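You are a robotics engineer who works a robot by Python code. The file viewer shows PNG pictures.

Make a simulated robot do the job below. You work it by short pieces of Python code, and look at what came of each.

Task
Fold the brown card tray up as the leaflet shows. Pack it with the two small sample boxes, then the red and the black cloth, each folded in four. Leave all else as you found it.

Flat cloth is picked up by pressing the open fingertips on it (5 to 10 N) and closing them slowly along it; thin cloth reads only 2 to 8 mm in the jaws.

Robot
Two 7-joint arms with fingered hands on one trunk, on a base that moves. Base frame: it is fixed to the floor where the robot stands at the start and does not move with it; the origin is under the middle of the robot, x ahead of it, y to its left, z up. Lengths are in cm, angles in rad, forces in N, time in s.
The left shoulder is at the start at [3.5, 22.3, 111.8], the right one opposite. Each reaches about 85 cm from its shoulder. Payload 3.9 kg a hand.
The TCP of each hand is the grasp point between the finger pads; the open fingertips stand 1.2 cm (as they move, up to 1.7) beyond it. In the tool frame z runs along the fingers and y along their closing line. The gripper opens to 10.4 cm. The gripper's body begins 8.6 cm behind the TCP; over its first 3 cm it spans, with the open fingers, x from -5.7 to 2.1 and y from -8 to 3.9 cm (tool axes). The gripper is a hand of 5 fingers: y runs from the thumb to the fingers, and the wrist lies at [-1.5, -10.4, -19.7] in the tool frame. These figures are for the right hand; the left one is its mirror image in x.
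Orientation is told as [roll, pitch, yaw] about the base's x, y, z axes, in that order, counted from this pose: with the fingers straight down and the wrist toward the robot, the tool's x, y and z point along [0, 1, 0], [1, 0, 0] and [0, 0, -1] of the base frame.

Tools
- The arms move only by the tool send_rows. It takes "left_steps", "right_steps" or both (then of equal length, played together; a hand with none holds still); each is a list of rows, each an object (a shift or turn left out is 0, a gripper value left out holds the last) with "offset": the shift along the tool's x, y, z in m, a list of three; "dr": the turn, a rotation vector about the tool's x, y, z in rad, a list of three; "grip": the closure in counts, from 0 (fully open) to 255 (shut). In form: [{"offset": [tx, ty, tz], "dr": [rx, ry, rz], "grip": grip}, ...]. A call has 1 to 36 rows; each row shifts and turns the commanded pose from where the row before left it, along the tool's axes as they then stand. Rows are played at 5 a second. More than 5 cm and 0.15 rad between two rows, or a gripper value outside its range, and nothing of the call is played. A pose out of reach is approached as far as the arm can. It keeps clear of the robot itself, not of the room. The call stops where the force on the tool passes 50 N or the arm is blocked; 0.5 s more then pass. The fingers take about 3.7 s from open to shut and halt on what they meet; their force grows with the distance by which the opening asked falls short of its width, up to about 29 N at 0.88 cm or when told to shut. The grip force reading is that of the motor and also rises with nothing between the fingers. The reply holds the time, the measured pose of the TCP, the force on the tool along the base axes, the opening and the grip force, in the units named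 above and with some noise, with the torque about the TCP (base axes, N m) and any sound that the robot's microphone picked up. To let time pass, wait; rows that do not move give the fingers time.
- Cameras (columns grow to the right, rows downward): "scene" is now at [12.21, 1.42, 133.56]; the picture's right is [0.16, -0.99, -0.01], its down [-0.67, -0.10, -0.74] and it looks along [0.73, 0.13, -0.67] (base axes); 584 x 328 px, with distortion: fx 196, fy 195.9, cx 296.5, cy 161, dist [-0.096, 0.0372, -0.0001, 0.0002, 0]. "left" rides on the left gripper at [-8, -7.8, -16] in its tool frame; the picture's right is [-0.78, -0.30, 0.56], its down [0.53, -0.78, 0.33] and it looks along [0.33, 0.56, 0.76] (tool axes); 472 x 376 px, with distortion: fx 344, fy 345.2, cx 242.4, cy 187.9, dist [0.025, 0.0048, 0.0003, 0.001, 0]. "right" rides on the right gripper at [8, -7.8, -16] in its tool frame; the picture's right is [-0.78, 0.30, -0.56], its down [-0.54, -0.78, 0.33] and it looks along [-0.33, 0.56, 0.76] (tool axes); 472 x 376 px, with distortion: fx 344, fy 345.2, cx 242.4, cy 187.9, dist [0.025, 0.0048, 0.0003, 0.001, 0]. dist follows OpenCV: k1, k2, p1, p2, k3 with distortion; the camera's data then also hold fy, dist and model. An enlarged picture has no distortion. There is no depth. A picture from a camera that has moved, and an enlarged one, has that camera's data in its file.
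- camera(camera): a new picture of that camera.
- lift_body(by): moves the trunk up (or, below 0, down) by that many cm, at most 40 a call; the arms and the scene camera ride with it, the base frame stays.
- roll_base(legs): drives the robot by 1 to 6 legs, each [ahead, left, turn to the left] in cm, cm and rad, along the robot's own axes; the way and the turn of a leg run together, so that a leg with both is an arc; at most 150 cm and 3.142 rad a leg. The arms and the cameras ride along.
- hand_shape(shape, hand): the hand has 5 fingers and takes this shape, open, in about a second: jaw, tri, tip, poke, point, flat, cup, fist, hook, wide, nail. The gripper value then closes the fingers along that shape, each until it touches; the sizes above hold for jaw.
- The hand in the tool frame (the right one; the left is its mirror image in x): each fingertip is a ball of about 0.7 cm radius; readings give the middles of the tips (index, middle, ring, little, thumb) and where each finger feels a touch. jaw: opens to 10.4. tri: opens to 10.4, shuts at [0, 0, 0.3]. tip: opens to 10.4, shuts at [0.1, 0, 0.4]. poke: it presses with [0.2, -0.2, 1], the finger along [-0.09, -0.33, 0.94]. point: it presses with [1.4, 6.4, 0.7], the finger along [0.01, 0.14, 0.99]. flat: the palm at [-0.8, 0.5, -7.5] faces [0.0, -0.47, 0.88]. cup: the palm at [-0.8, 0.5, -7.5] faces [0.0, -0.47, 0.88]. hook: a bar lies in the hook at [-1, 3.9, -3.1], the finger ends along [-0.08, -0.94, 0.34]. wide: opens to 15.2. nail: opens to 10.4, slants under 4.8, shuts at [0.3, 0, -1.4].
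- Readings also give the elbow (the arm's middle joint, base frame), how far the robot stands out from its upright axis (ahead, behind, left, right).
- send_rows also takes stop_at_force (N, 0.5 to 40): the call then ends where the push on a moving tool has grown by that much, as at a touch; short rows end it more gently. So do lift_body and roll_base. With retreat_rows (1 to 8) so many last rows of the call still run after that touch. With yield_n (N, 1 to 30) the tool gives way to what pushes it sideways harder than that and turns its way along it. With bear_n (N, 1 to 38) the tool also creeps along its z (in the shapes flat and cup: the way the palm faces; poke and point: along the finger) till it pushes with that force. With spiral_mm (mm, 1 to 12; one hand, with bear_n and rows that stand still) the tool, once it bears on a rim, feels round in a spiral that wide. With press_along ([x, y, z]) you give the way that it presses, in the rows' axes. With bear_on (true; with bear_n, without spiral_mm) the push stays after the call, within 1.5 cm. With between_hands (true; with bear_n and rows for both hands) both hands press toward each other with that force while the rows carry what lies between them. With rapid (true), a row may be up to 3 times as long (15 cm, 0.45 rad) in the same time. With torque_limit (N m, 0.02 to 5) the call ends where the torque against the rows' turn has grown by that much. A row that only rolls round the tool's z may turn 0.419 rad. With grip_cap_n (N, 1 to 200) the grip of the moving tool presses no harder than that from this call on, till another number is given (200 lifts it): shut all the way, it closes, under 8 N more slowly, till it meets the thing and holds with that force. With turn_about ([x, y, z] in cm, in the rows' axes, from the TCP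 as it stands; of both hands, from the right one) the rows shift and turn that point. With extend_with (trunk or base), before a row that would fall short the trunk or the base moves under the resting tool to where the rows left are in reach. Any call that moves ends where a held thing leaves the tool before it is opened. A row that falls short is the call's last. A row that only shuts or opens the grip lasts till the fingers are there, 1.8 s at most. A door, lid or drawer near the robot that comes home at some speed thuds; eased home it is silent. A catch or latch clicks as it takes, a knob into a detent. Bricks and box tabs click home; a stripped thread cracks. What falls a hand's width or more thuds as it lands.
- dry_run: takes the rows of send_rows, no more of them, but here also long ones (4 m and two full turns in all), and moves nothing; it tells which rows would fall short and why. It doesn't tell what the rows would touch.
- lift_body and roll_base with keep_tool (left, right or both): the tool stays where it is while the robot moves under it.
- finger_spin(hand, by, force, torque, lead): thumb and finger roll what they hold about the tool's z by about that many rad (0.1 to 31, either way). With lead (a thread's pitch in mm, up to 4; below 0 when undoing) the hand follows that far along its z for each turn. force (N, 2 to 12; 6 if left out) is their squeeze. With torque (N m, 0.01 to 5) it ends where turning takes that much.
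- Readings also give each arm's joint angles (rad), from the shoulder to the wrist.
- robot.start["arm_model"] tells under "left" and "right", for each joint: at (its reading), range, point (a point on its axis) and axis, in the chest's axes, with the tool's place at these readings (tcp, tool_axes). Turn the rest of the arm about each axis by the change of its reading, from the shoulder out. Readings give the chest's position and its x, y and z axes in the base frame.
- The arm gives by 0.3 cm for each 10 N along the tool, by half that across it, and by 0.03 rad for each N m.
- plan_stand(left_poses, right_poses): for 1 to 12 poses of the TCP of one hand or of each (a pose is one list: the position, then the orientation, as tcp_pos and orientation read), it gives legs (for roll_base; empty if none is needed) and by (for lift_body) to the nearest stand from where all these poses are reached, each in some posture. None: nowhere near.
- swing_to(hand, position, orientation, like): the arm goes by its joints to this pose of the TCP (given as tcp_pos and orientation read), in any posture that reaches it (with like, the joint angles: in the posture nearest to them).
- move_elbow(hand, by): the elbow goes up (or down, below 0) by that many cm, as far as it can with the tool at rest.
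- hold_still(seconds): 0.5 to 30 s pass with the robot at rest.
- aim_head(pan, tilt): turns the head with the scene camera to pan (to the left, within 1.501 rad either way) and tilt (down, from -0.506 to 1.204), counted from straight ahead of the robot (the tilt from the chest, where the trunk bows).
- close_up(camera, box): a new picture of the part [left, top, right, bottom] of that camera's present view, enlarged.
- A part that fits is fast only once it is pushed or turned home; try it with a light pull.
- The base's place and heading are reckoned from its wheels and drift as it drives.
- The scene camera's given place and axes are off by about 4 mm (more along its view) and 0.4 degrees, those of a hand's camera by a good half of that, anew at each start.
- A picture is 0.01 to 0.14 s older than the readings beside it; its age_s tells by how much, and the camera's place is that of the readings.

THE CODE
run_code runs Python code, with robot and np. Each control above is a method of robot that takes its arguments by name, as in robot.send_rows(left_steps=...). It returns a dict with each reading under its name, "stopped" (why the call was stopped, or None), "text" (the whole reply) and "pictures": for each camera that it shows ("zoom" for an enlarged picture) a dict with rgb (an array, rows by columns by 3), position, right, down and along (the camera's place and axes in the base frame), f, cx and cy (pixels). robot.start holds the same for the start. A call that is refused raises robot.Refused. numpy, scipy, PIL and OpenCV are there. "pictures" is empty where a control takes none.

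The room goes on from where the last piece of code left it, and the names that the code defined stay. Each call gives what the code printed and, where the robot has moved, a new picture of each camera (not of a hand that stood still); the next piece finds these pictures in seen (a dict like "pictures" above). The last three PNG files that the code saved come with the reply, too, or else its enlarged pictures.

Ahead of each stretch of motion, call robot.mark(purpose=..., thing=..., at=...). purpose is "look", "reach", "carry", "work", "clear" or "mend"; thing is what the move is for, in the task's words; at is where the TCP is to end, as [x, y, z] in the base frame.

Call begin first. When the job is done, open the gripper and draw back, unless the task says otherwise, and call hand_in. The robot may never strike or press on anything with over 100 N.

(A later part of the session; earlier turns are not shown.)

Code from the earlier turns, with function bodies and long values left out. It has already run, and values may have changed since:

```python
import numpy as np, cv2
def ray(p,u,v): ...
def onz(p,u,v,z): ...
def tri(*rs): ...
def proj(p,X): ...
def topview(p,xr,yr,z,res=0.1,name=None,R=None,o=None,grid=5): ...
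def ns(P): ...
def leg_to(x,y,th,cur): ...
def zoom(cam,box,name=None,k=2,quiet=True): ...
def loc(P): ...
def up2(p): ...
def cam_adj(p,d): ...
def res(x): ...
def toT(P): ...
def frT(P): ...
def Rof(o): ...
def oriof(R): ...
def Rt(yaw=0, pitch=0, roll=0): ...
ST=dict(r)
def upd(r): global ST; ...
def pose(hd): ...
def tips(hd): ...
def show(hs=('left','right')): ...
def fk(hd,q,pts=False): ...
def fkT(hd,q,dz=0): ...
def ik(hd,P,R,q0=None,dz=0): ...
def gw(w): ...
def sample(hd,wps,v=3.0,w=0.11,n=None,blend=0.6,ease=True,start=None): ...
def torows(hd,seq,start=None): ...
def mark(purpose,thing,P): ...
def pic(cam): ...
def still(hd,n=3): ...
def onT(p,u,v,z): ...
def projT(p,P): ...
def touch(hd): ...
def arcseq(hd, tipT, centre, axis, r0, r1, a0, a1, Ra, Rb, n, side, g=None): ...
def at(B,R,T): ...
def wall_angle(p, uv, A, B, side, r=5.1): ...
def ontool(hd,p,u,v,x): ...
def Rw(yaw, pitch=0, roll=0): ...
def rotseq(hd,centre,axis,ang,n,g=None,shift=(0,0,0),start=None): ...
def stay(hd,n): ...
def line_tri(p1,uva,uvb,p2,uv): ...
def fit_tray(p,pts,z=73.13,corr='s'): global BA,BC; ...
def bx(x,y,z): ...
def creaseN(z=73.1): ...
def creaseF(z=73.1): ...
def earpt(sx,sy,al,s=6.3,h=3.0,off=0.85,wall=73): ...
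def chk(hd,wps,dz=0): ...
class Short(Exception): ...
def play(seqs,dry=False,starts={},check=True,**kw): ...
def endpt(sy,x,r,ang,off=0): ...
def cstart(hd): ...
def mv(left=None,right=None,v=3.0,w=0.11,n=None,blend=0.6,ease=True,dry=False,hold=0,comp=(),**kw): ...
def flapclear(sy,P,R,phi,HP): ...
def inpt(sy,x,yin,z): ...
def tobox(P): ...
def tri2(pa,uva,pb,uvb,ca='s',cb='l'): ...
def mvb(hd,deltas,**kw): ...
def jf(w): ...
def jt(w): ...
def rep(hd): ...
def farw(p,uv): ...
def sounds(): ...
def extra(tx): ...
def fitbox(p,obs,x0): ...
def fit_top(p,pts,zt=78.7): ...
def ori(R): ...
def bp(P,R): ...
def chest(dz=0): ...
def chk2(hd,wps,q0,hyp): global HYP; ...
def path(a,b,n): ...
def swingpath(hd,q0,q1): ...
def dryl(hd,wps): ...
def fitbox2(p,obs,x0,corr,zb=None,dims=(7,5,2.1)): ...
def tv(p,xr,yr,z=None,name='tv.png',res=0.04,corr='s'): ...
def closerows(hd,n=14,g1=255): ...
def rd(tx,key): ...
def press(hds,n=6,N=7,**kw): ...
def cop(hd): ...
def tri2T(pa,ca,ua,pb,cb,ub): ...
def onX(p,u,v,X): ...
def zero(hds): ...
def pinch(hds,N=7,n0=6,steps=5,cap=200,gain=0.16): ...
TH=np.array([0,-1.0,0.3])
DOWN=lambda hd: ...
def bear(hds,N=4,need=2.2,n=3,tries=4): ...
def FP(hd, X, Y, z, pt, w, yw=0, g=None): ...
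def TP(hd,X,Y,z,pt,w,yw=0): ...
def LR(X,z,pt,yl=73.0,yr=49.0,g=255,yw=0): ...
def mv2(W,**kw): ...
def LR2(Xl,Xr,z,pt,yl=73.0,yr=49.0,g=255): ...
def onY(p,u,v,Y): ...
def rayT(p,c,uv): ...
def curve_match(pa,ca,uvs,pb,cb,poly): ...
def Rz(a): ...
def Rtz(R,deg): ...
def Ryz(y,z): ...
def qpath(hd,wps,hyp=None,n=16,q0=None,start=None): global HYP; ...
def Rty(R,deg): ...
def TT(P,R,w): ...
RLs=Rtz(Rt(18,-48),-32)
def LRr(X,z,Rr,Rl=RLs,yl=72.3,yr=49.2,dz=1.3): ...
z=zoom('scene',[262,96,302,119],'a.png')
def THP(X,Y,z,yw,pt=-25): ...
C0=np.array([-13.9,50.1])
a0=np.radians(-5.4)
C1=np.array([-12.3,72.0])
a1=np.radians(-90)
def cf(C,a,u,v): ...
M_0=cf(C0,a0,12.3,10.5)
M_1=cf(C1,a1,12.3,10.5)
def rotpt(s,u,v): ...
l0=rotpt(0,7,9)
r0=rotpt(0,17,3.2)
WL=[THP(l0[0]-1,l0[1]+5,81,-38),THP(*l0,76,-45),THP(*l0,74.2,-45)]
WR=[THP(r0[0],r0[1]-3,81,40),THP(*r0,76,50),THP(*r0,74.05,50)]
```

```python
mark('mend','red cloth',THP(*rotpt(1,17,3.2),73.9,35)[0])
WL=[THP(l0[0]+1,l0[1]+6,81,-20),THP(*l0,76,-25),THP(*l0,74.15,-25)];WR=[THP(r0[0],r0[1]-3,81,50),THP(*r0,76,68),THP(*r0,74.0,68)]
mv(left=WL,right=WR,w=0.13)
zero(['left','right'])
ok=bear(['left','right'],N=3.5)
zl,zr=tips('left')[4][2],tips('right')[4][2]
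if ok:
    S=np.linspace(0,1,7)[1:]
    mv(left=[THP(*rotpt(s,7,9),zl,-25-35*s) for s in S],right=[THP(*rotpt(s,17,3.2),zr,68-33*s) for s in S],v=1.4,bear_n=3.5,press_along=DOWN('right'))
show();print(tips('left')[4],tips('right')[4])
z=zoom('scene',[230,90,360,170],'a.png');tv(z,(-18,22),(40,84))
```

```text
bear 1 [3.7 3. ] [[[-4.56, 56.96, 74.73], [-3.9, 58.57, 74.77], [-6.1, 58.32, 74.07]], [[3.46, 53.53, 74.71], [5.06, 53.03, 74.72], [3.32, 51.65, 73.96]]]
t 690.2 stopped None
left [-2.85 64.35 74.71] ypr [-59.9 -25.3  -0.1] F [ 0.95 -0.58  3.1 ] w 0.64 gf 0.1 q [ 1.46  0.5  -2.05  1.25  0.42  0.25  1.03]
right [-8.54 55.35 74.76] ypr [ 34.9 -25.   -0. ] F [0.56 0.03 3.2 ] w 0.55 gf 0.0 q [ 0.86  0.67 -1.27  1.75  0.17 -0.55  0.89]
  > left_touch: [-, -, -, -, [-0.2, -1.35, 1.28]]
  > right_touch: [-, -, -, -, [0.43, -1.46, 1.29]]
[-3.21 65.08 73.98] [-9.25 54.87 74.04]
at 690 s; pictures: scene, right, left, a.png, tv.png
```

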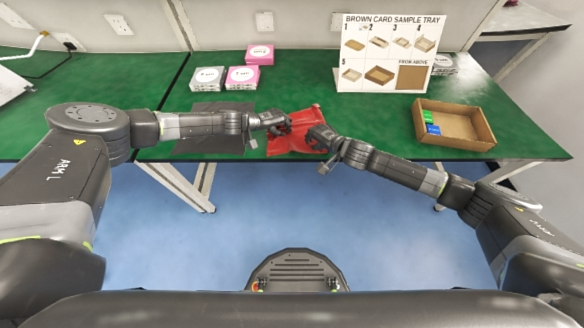

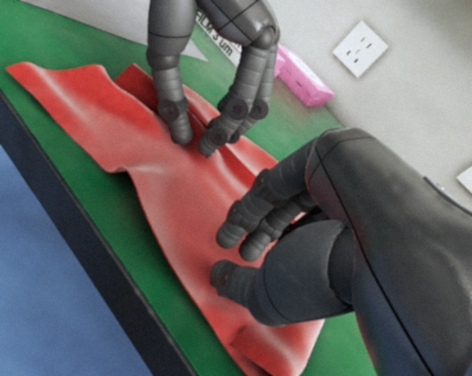

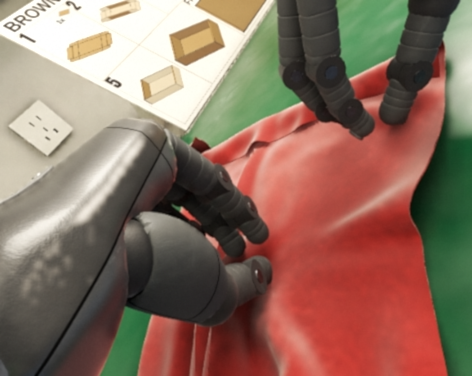

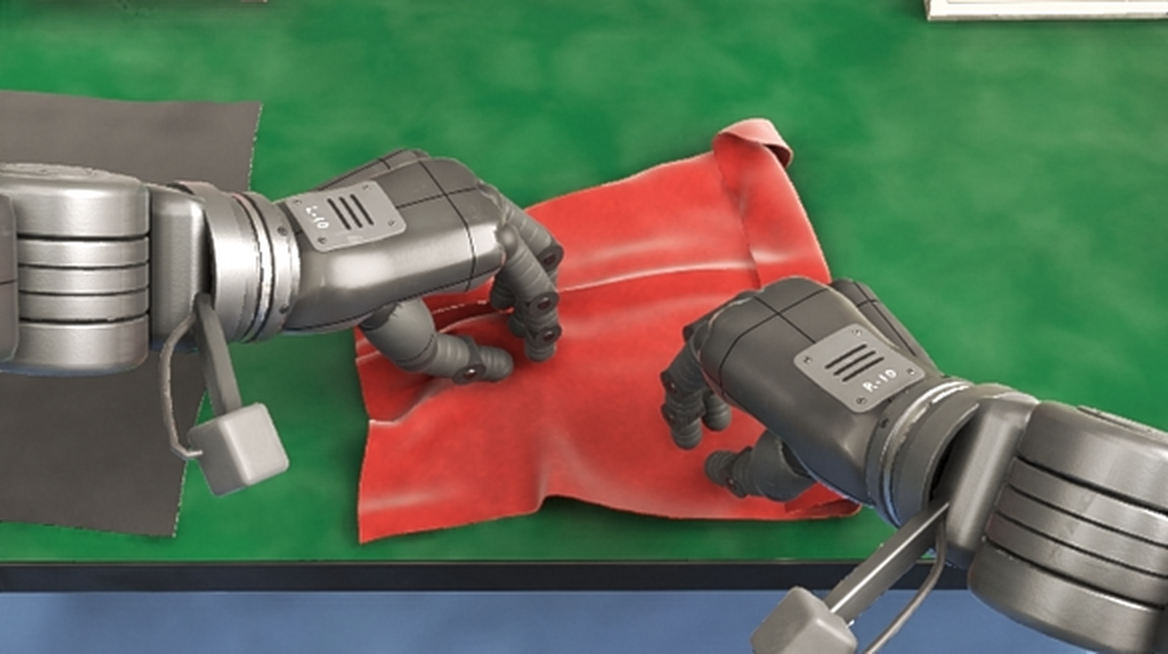

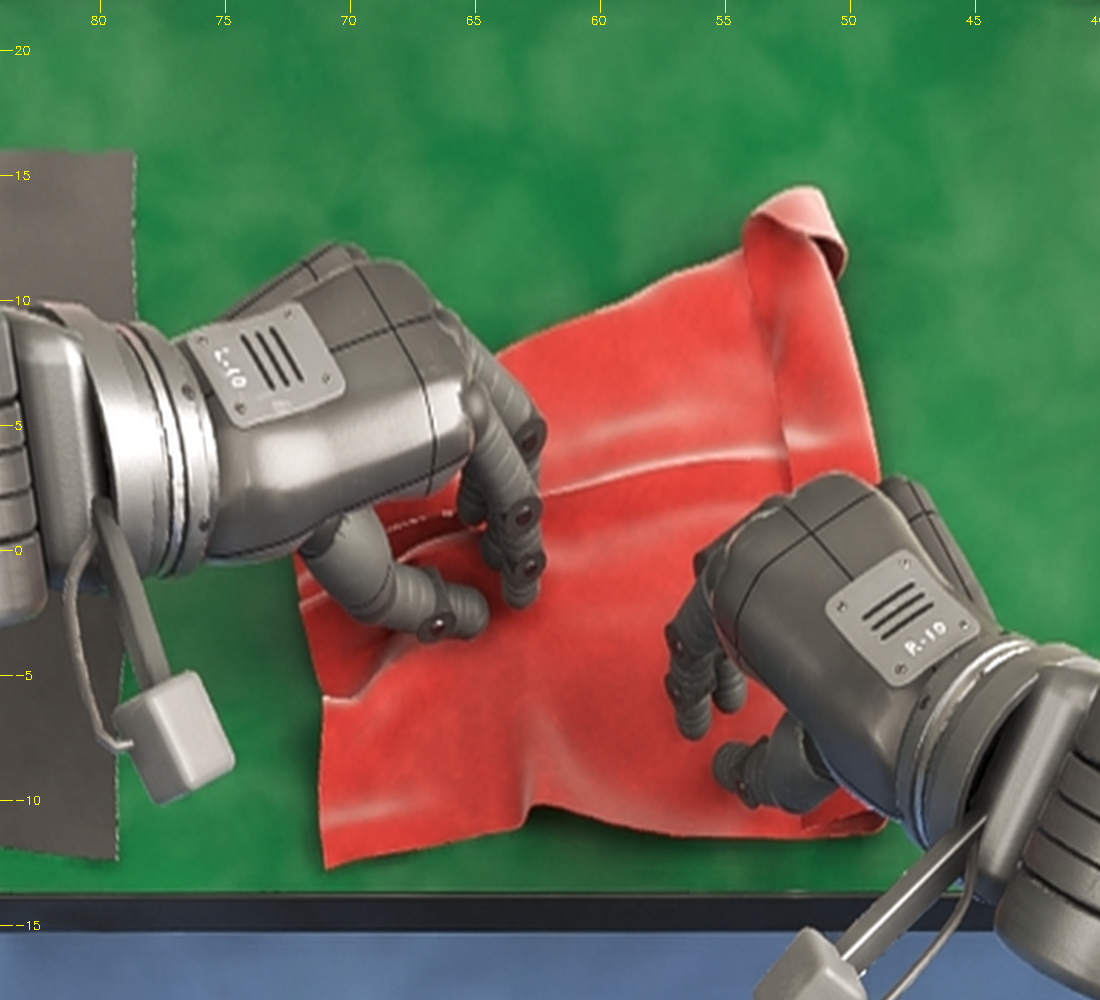

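```python
mark('mend','red cloth',FP('right',5.5,55.6,76.5,12,7,75)[0])
pR,RR=pose('right')
W=[(pR+[0,-0.3,2.5],RR,gw(1.5)),FP('right',-4,54,78.5,-5,5,58),FP('right',-1.8,55.4,77.2,12,7,75)]
mv(right=W,w=0.13,comp=['right'])
cur=ST['robot x, y, heading'];tg=frT([-54.6,59.9,0]);upd(robot.roll_base(legs=[leg_to(tg[0],tg[1],0.730,cur)],keep_tool='left'))
print(toT([*ST['robot x, y, heading'][:2],0]))
show();print(tips('left')[4],tips('right').round(1))
z=zoom('scene',[225,95,365,180],'a.png');tv(z,(-18,22),(40,84))
pr=zoom('right',[0,0,472,376],'c.png')
```

```text
[-54.85  60.42   0.  ]
t 695.8 stopped None
left [-2.87 64.44 74.74] ypr [-59.9 -25.3  -0.2] F [ 0.45 -0.54  3.6 ] w 0.53 gf 0.1 q [ 1.35  0.68 -1.9   1.59  0.38  0.03  0.9 ]
right [ 4.46 51.75 78.53] ypr [75.  12.2 -0.1] F [0.07 0.07 0.7 ] w 7.0 gf 0.2 q [ 1.53  0.35 -1.75  1.02  1.89 -0.98 -0.76]
  > left_touch: [-, -, -, -, [-0.31, -1.3, 1.22]]
[-3.18 65.18 73.97] [[ 4.9 55.8 77.2]
 [ 6.6 55.3 77.3]
 [ 8.2 55.  77.6]
 [ 9.7 54.8 78.8]
 [ 3.3 47.6 79.1]]
at 696 s; pictures: scene, right, a.png, tv.png, c.png
```

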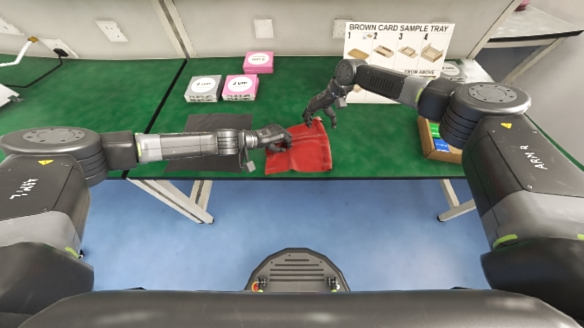

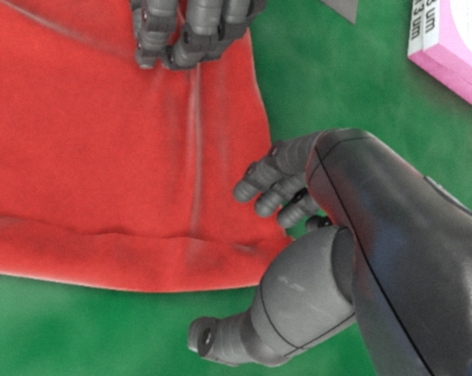

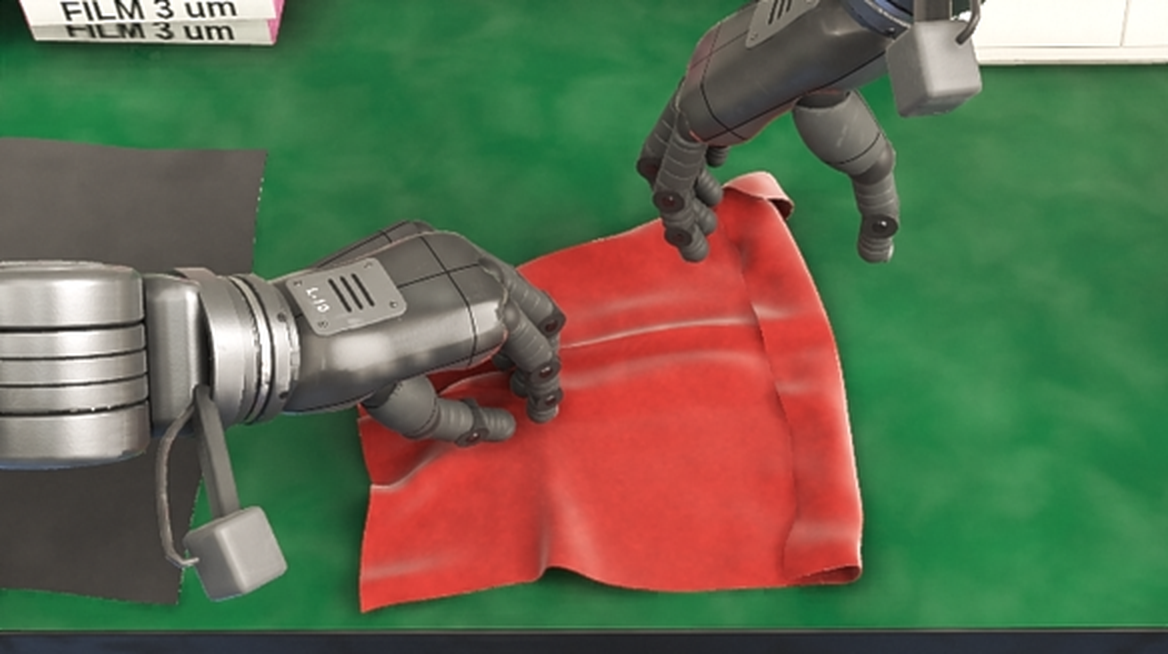

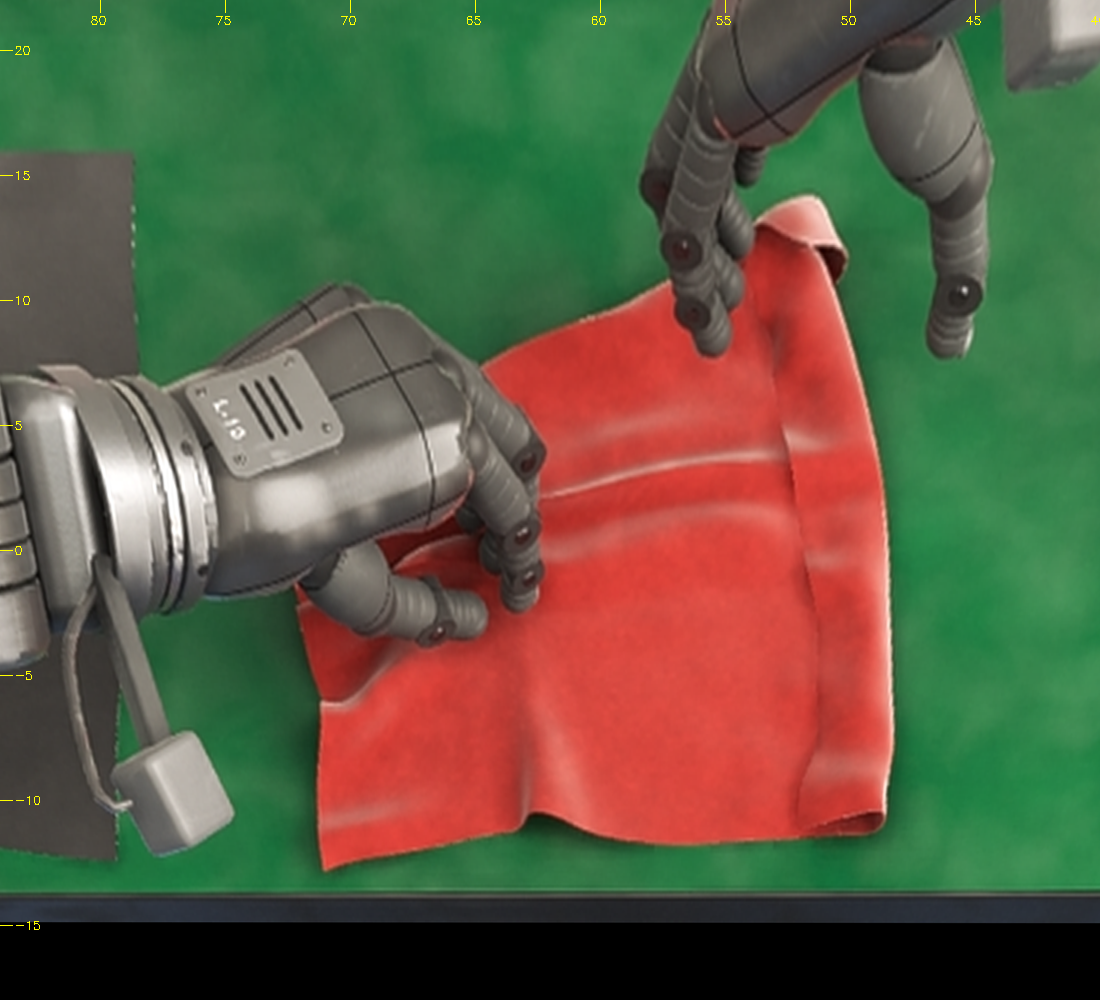

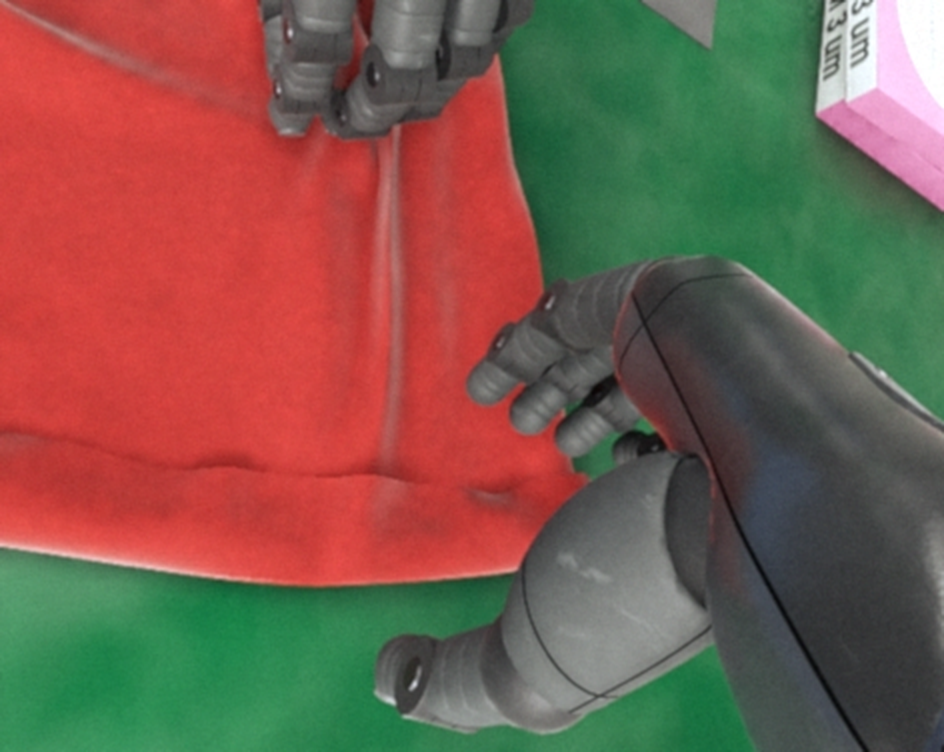

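```python
def brush(X0,Ye,z0,dx=0.2,yw=75,L=3.3):
    d=2*(L-1.65)
    pts=[(1.5,0.5),(1.1,0),(0.9-d,0),(0.2-d,0.85),(-1.0-d,1.25),(-2.2-d,0.75),(-3.1-d,0.05),(-4.3-d,-0.05),(-4.8-d,1.8)]
    return [FP('right',X0-dx*y,Ye+y,z0+dz,12,7,yw) for y,dz in pts]
W=brush(5.4,53.0,74.35,0.17)
mark('mend','red cloth',W[-1][0])
mv(right=W,v=1.1,blend=0.3)
show(['right'])
z=zoom('scene',[225,95,365,180],'a.png');tv(z,(-18,22),(40,84))
```

```text
t 699.5 stopped None
right [ 5.74 40.97 77.41] ypr [75.2 12.1 -0.1] F [0.27 0.3  0.6 ] w 7.0 gf 0.0 q [ 1.48  0.5  -1.68  0.93  1.94 -1.06 -1.02]
  > left_touch: [-, -, -, -, [-0.39, -1.41, 1.35]]
at 699 s; pictures: scene, right, a.png, tv.png
```

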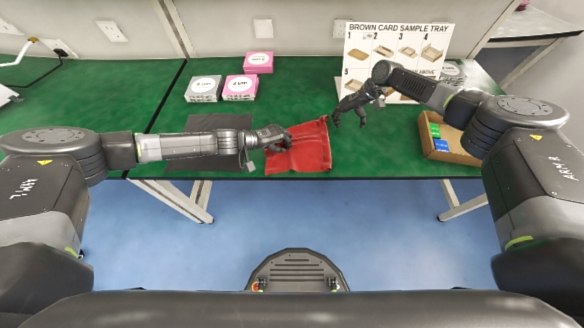

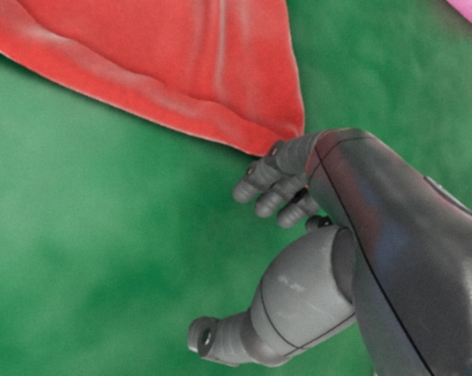

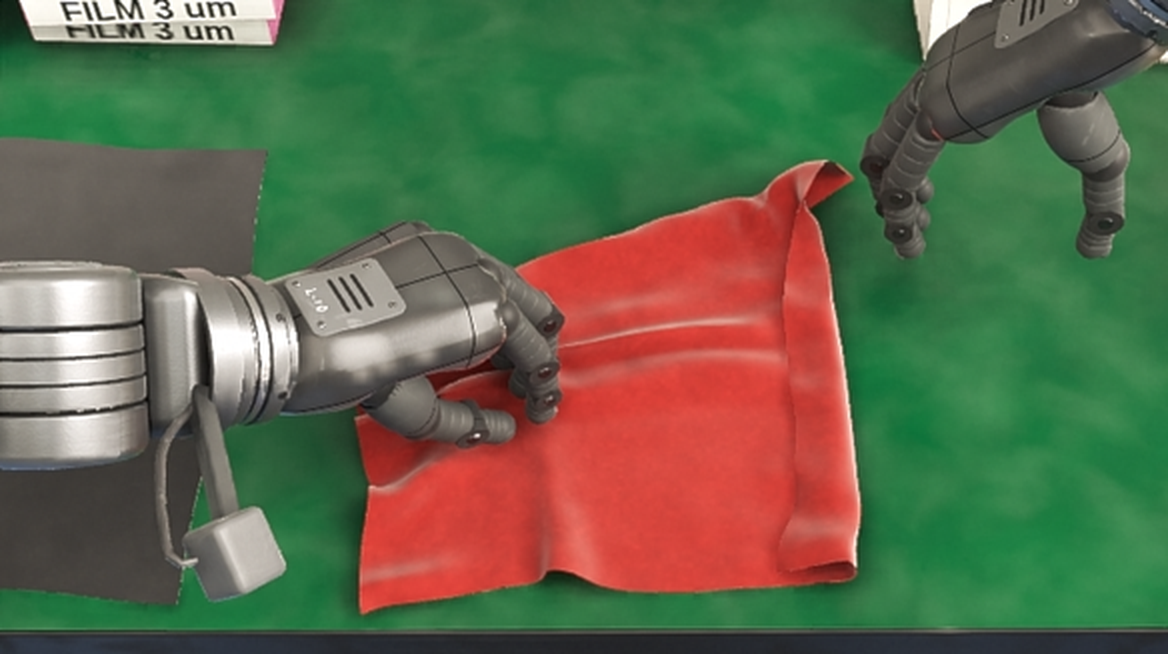

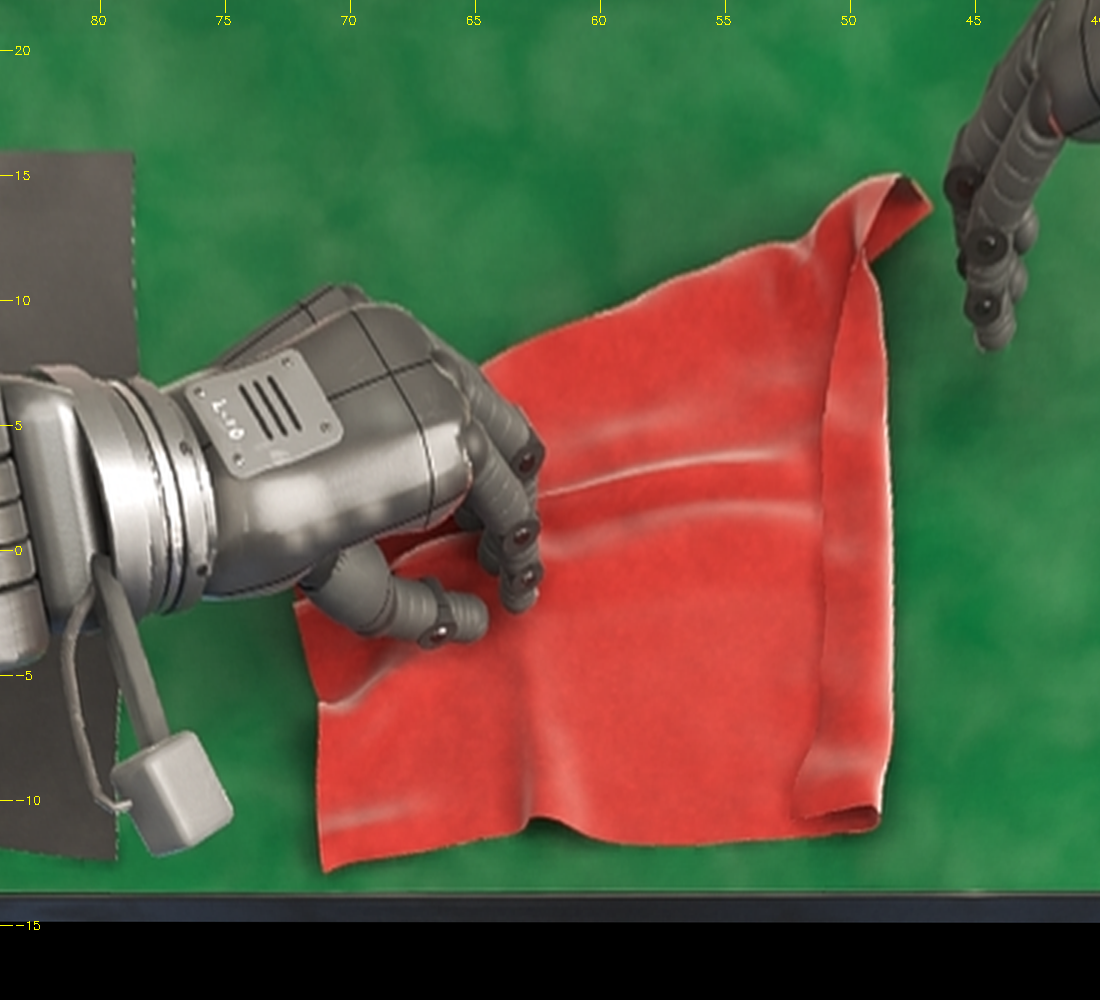

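```python
def brush(X0,Ye,z0,dx=0.2,yw=75,L=3.3,zend=-0.2):
    d=2*(L-1.65)
    pts=[(2.2,1.6),(1.3,0),(0.9-d,0),(0.2-d,0.7),(-0.8-d,1.0),(-1.6-d,0.5),(-2.2-d,zend),(-4.0-d,zend),(-4.3-d,1.8)]
    return [FP('right',X0-dx*y,Ye+y,z0+dz,12,7,yw) for y,dz in pts]
W=brush(-8.8,51.5,74.2,-0.12,L=3.1)
mark('mend','red cloth',W[-1][0])
s1,_=sample('right',[FP('right',0,49.5,77.6,12,7,75),W[0]],v=3.0)
s2,_=sample('right',W[1:],v=1.1,blend=0.3,start=W[0][:2])
play(dict(right=s1+s2))
show(['right'])
z=zoom('scene',[225,95,365,180],'a.png');tv(z,(-18,22),(40,84))
```

```text
t 704.2 stopped None
right [-10.75  40.47  77.25] ypr [75.2 11.7  0.1] F [-0.02  0.28  0.6 ] w 7.0 gf 0.0 q [ 1.57  0.93 -1.87  1.8   1.66 -0.83 -0.53]
  > left_touch: [-, -, -, -, [-0.39, -1.33, 1.23]]
at 704 s; pictures: scene, right, a.png, tv.png
```

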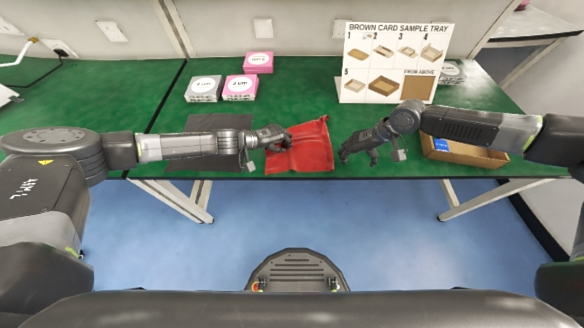

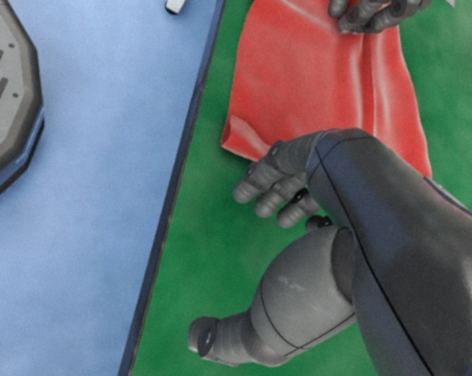

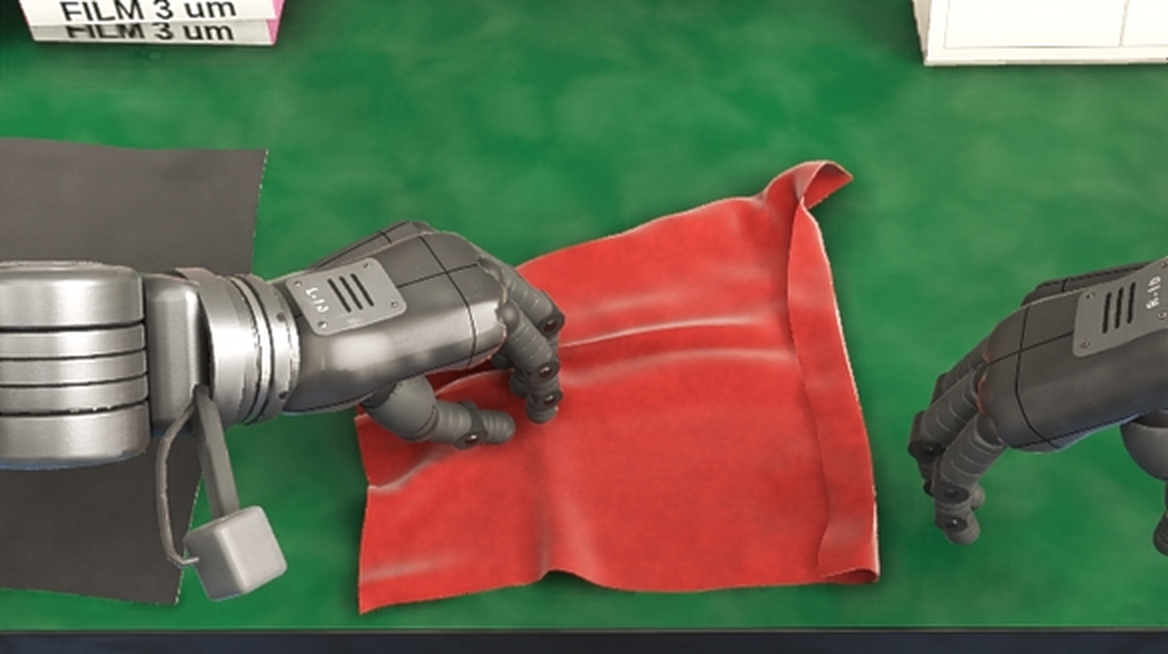

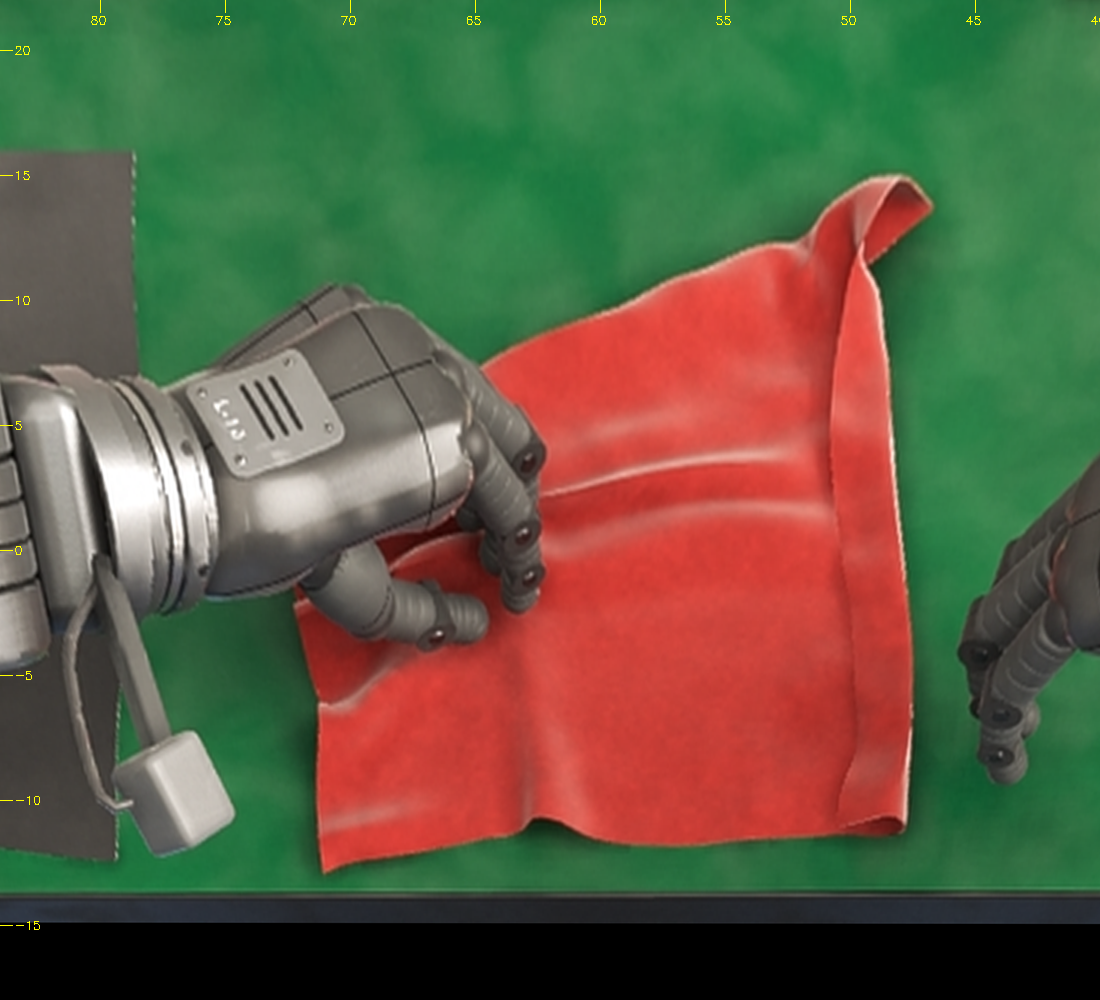

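```python
W=[FP('right',-2,48.5,78,12,7,78),FP('right',7.2,54.0,76.8,12,7,82)]
mark('mend','red cloth',W[-1][0])
mv(right=W)
show(['right'])
z=zoom('scene',[295,108,355,148],'a.png')
pr=zoom('right',[60,150,330,376],'c.png');pl=zoom('left',[130,80,400,300],'b.png')
```

```text
t 707.2 stopped None
right [ 6.78 49.93 78.02] ypr [81.6 12.3 -0.1] F [0.13 0.15 0.5 ] w 7.0 gf 0.1 q [ 1.49  0.28 -1.68  0.78  1.95 -1.1  -1.05]
  > left_touch: [-, -, -, -, [-0.39, -1.43, 1.2]]
at 707 s; pictures: scene, right, a.png, c.png, b.png
```

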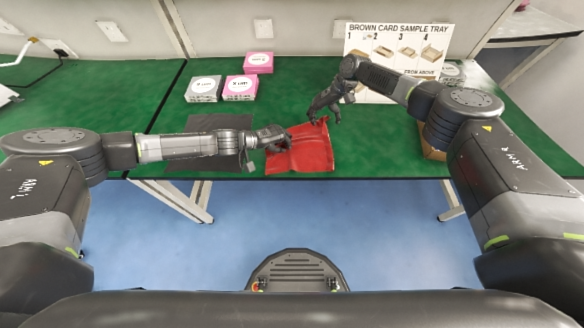

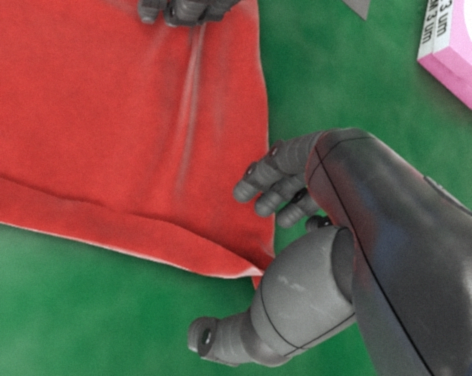

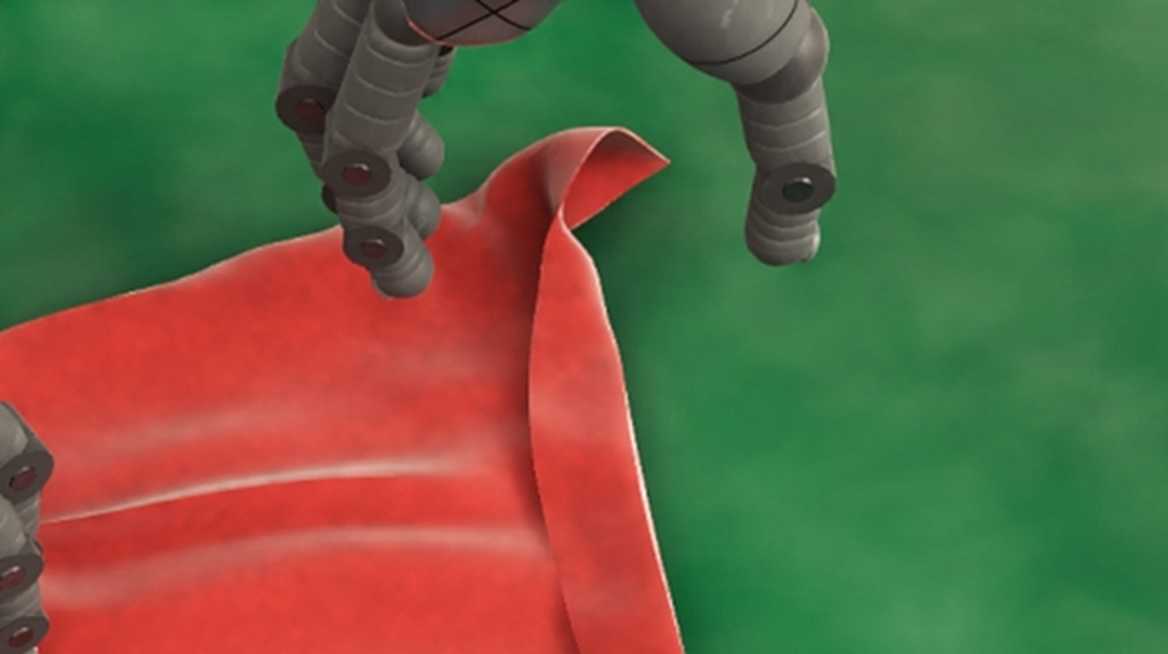

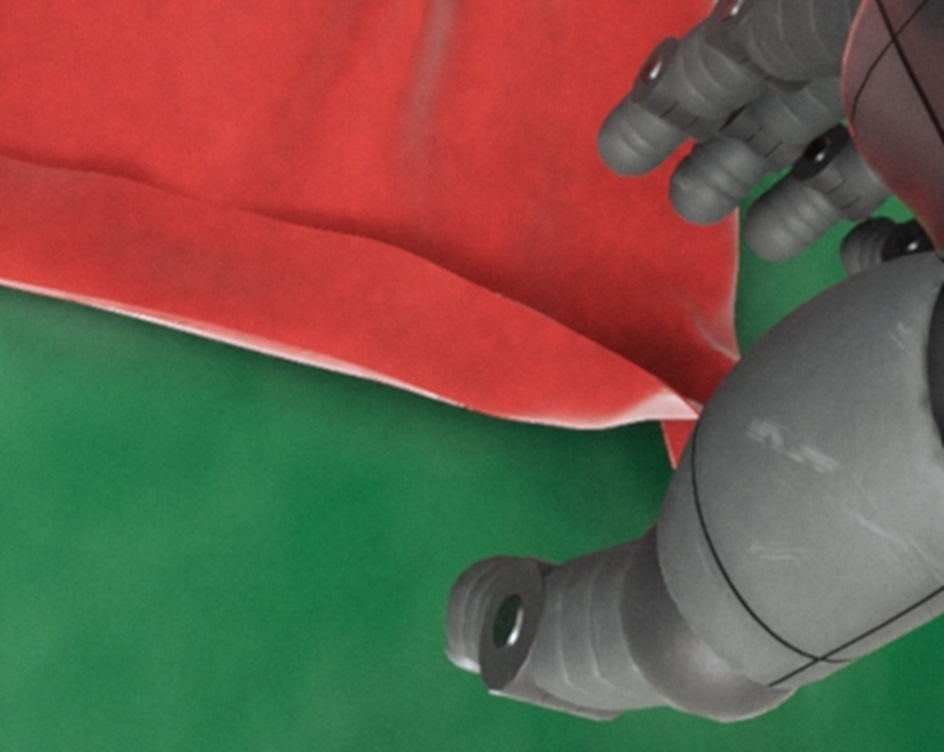

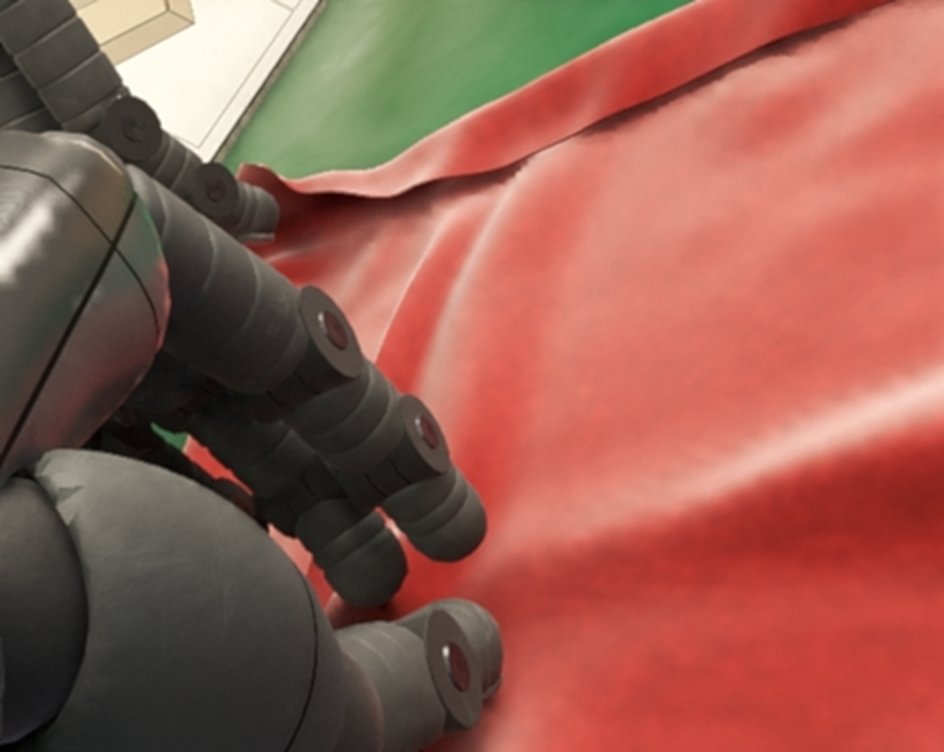

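```python
_=curve_match(pr,'r',[(250,210),(380,243),(440,268),(500,295),(560,325),(620,358),(665,385)],z,'s',[(581,654),(565,590),(545,530),(532,460),(529,390),(533,320),(543,250),(560,205),(580,165),(600,138)])
print('fold');_=curve_match(pr,'r',[(250,352),(400,388),(490,415),(590,428)],z,'s',[(683,654),(660,560),(640,470),(622,370),(596,270),(572,232)])
```

```text
(250, 210) [552. 550.] (array([ 1.45, 50.51, 72.82]), 0.01)
(380, 243) [532. 461.] (array([ 3.96, 50.81, 73.03]), 0.01)
(440, 268) [530. 416.] (array([ 5.26, 50.78, 73.12]), 0.01)
(500, 295) [530. 369.] (array([ 6.61, 50.7 , 73.26]), 0.01)
(560, 325) [533. 319.] (array([ 7.99, 50.55, 73.51]), 0.0)
(620, 358) [541. 267.] (array([ 9.37, 50.32, 73.84]), 0.0)
(665, 385) [553. 223.] (array([10.16, 50.03, 74.56]), 0.0)
fold
(250, 352) [651. 518.] (array([ 2.48, 48.08, 72.69]), 0.0)
(400, 388) [630. 416.] (array([ 5.39, 48.34, 72.95]), 0.0)
(490, 415) [618. 356.] (array([ 7.43, 48.44, 72.8 ]), 0.0)
(590, 428) [598. 279.] (array([ 9.43, 48.83, 73.35]), 0.0)
at 707 s; pictures: none, as the robot has not moved
```

```python
def IP(X,Y,z,yw,pt=12,w=7):
    R=Rt(yw,pt);return (at([X,Y,z],R,np.array([0.6,w/2+0.68,0.35])),R,gw(w))
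mark('mend','red cloth',THP(6.5,58.8,74.2,-42)[0])
pL,RL=pose('left')
WL=[(pL+[0,0,2.2],RL,gw(0.6)),THP(5.5,59.8,76.4,-45),THP(6.5,58.8,74.35,-42)]
WR=[IP(8.0,53.2,76.2,66),IP(8.6,52.3,75.0,62)]
mv(left=WL,right=WR,comp=['left'])
zero(['left']);bear(['left'],N=3.5)
show()
W=[IP(8.7,51.2,74.55,62),IP(8.3,49.6,74.5,62),IP(4.5,49.3,74.45,62),IP(0,48.9,74.3,62)]
mark('mend','red cloth',IP(-12,48.4,74.2,62)[0])
mv(right=W,v=1.0,blend=0.4)
z=zoom('scene',[275,108,365,178],'a.png')
pr=zoom('right',[0,100,380,376],'c.png')
```

```text
bear 1 [4.8] [[[7.56, 57.05, 74.66], [8.67, 58.39, 74.7], [6.57, 58.82, 74.01]]]
t 711.9 stopped None
left [ 7.09 58.26 74.67] ypr [-42.2 -25.1   0.1] F [-0.27  1.05  4.5 ] w 0.59 gf 0.1 q [ 1.22  0.39 -1.64  1.28  0.35 -0.26  0.98]
right [ 7.25 48.44 76.21] ypr [62.3 12.   0.3] F [0.25 0.58 0.4 ] w 7.0 gf 0.1 q [ 1.5   0.35 -1.77  0.88  1.89 -0.92 -0.67]
at 716 s; pictures: scene, right, left, a.png, c.png
```

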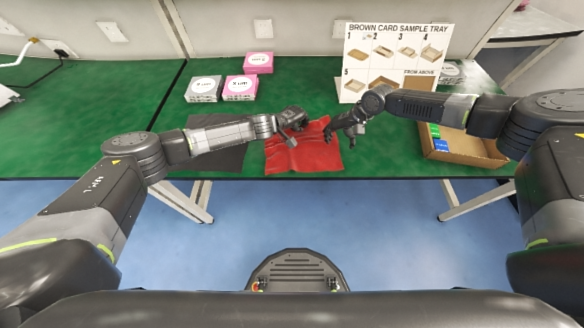

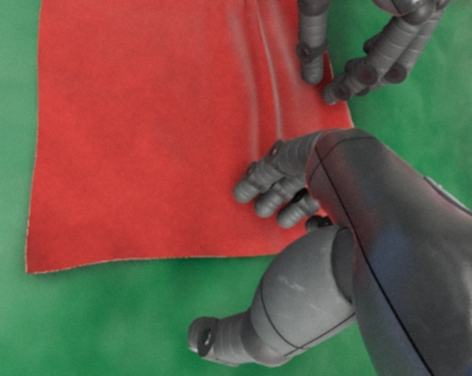

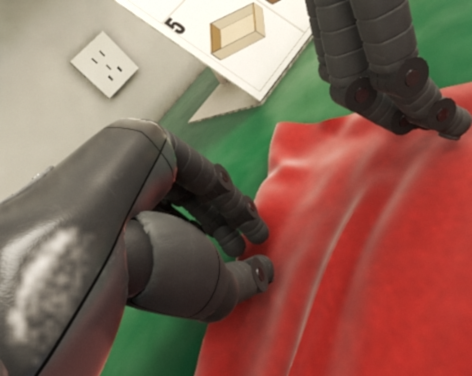

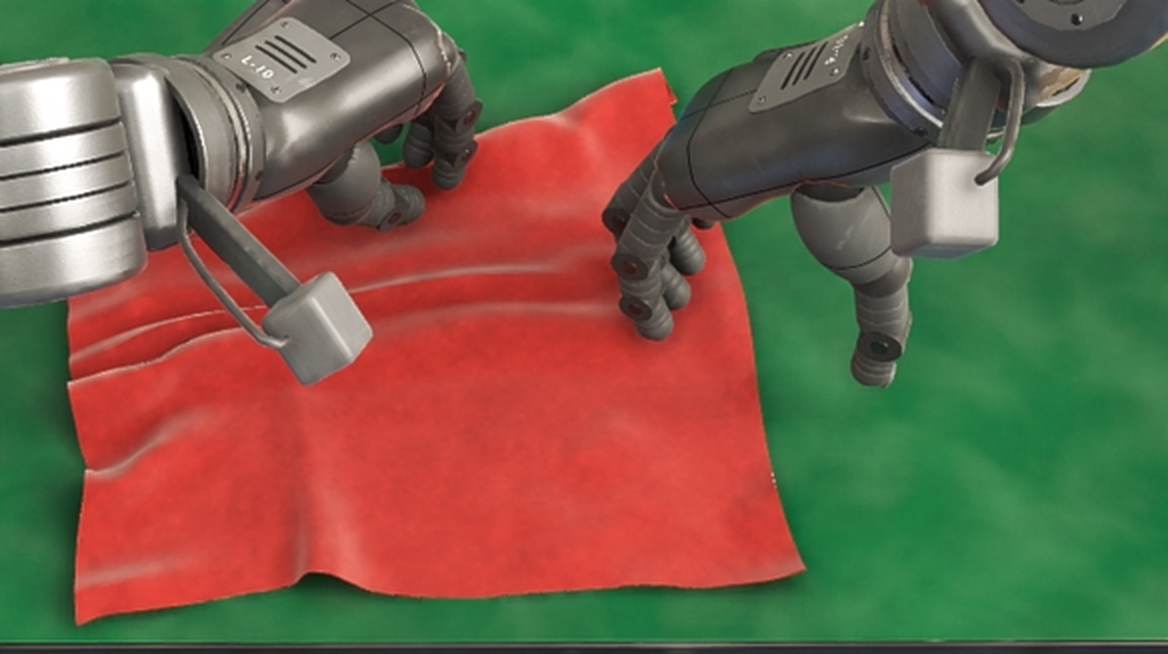

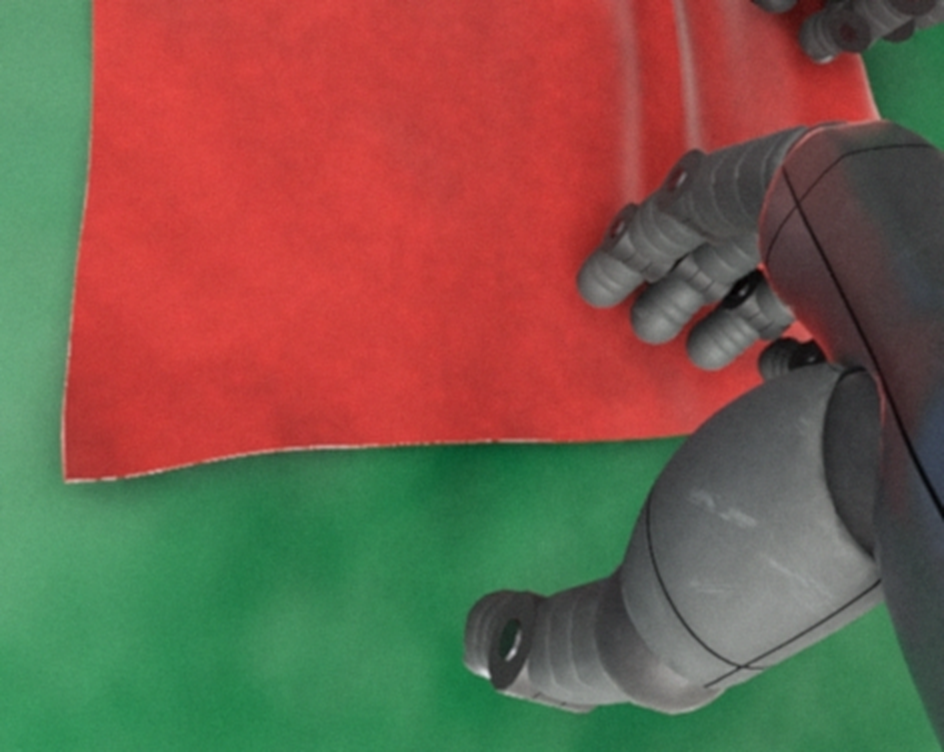

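```python
z=zoom('scene',[225,95,365,180],None);tv(z,(-18,22),(40,84))
q=qpath('left',[THP(4,62,78,-38),FP('left',-6,68,82,-38,5,-12),FP('left',-9.8,68.8,77,-50,6.5,0)],n=12)
q=qpath('right',[IP(-1,48.5,78,55,5),FP('right',-6,46.5,82,-25,6.5,20),FP('right',-8.4,46,77,-50,6.5,0)],n=14)
```

```text
l [ 5.1 60.8 77.7] [ 1.22  0.51 -1.58  1.49  0.31 -0.4   1.01] 0.0 elb [-24.  97.  99.]
l [ 1.3 63.3 79.1] [ 1.05  0.63 -1.43  1.75  0.05 -0.63  1.15] 0.0 elb [-28. 100.  96.]
l [-2.7 65.4 79.6] [ 0.88  0.69 -1.34  1.95 -0.21 -0.84  1.29] 0.0 elb [-32. 102.  94.]
l [-6.7 67.5 80.1] [ 0.72  0.72 -1.32  2.1  -0.44 -1.04  1.39] 0.0 elb [-35. 103.  92.]
l [-10.4  68.7  77.7] [ 0.54  0.68 -1.36  2.09 -0.83 -1.22  1.56] 0.0 elb [-39. 102.  88.]
l [-12.6  68.8  74.2] [ 0.43  0.58 -1.42  1.94 -1.12 -1.36  1.71] 0.0 elb [-41.  99.  85.]
r [-2.8 44.8 78.2] [ 1.61  0.76 -1.92  1.61  1.6  -0.65 -0.16] 0.0 elb [-26.  17. 110.]
r [-4.8 44.9 79.3] [ 1.52  0.91 -1.83  1.86  1.08 -0.57  0.38] 0.0 elb [-30.  13. 109.]
r [-6.8 45.  79.9] [ 1.27  1.02 -1.62  2.05  0.52 -0.65  0.87] 0.0 elb [-34.  11. 105.]
r [-8.8 45.2 80.4] [ 1.01  1.06 -1.47  2.2   0.05 -0.8   1.26] 0.0 elb [-37.  11. 101.]
r [-10.   45.4  78.9] [ 0.77  1.   -1.43  2.22 -0.44 -0.99  1.54] 0.0 elb [-39.  12.  97.]
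r [-10.7  45.8  76.1] [ 0.59  0.86 -1.45  2.1  -0.87 -1.2   1.74] 0.0 elb [-40.  15.  92.]
r [-11.2  46.   74.2] [ 0.51  0.76 -1.47  1.97 -1.08 -1.33  1.85] 0.0 elb [-41.  17.  89.]
at 716 s; pictures: tv.png
```

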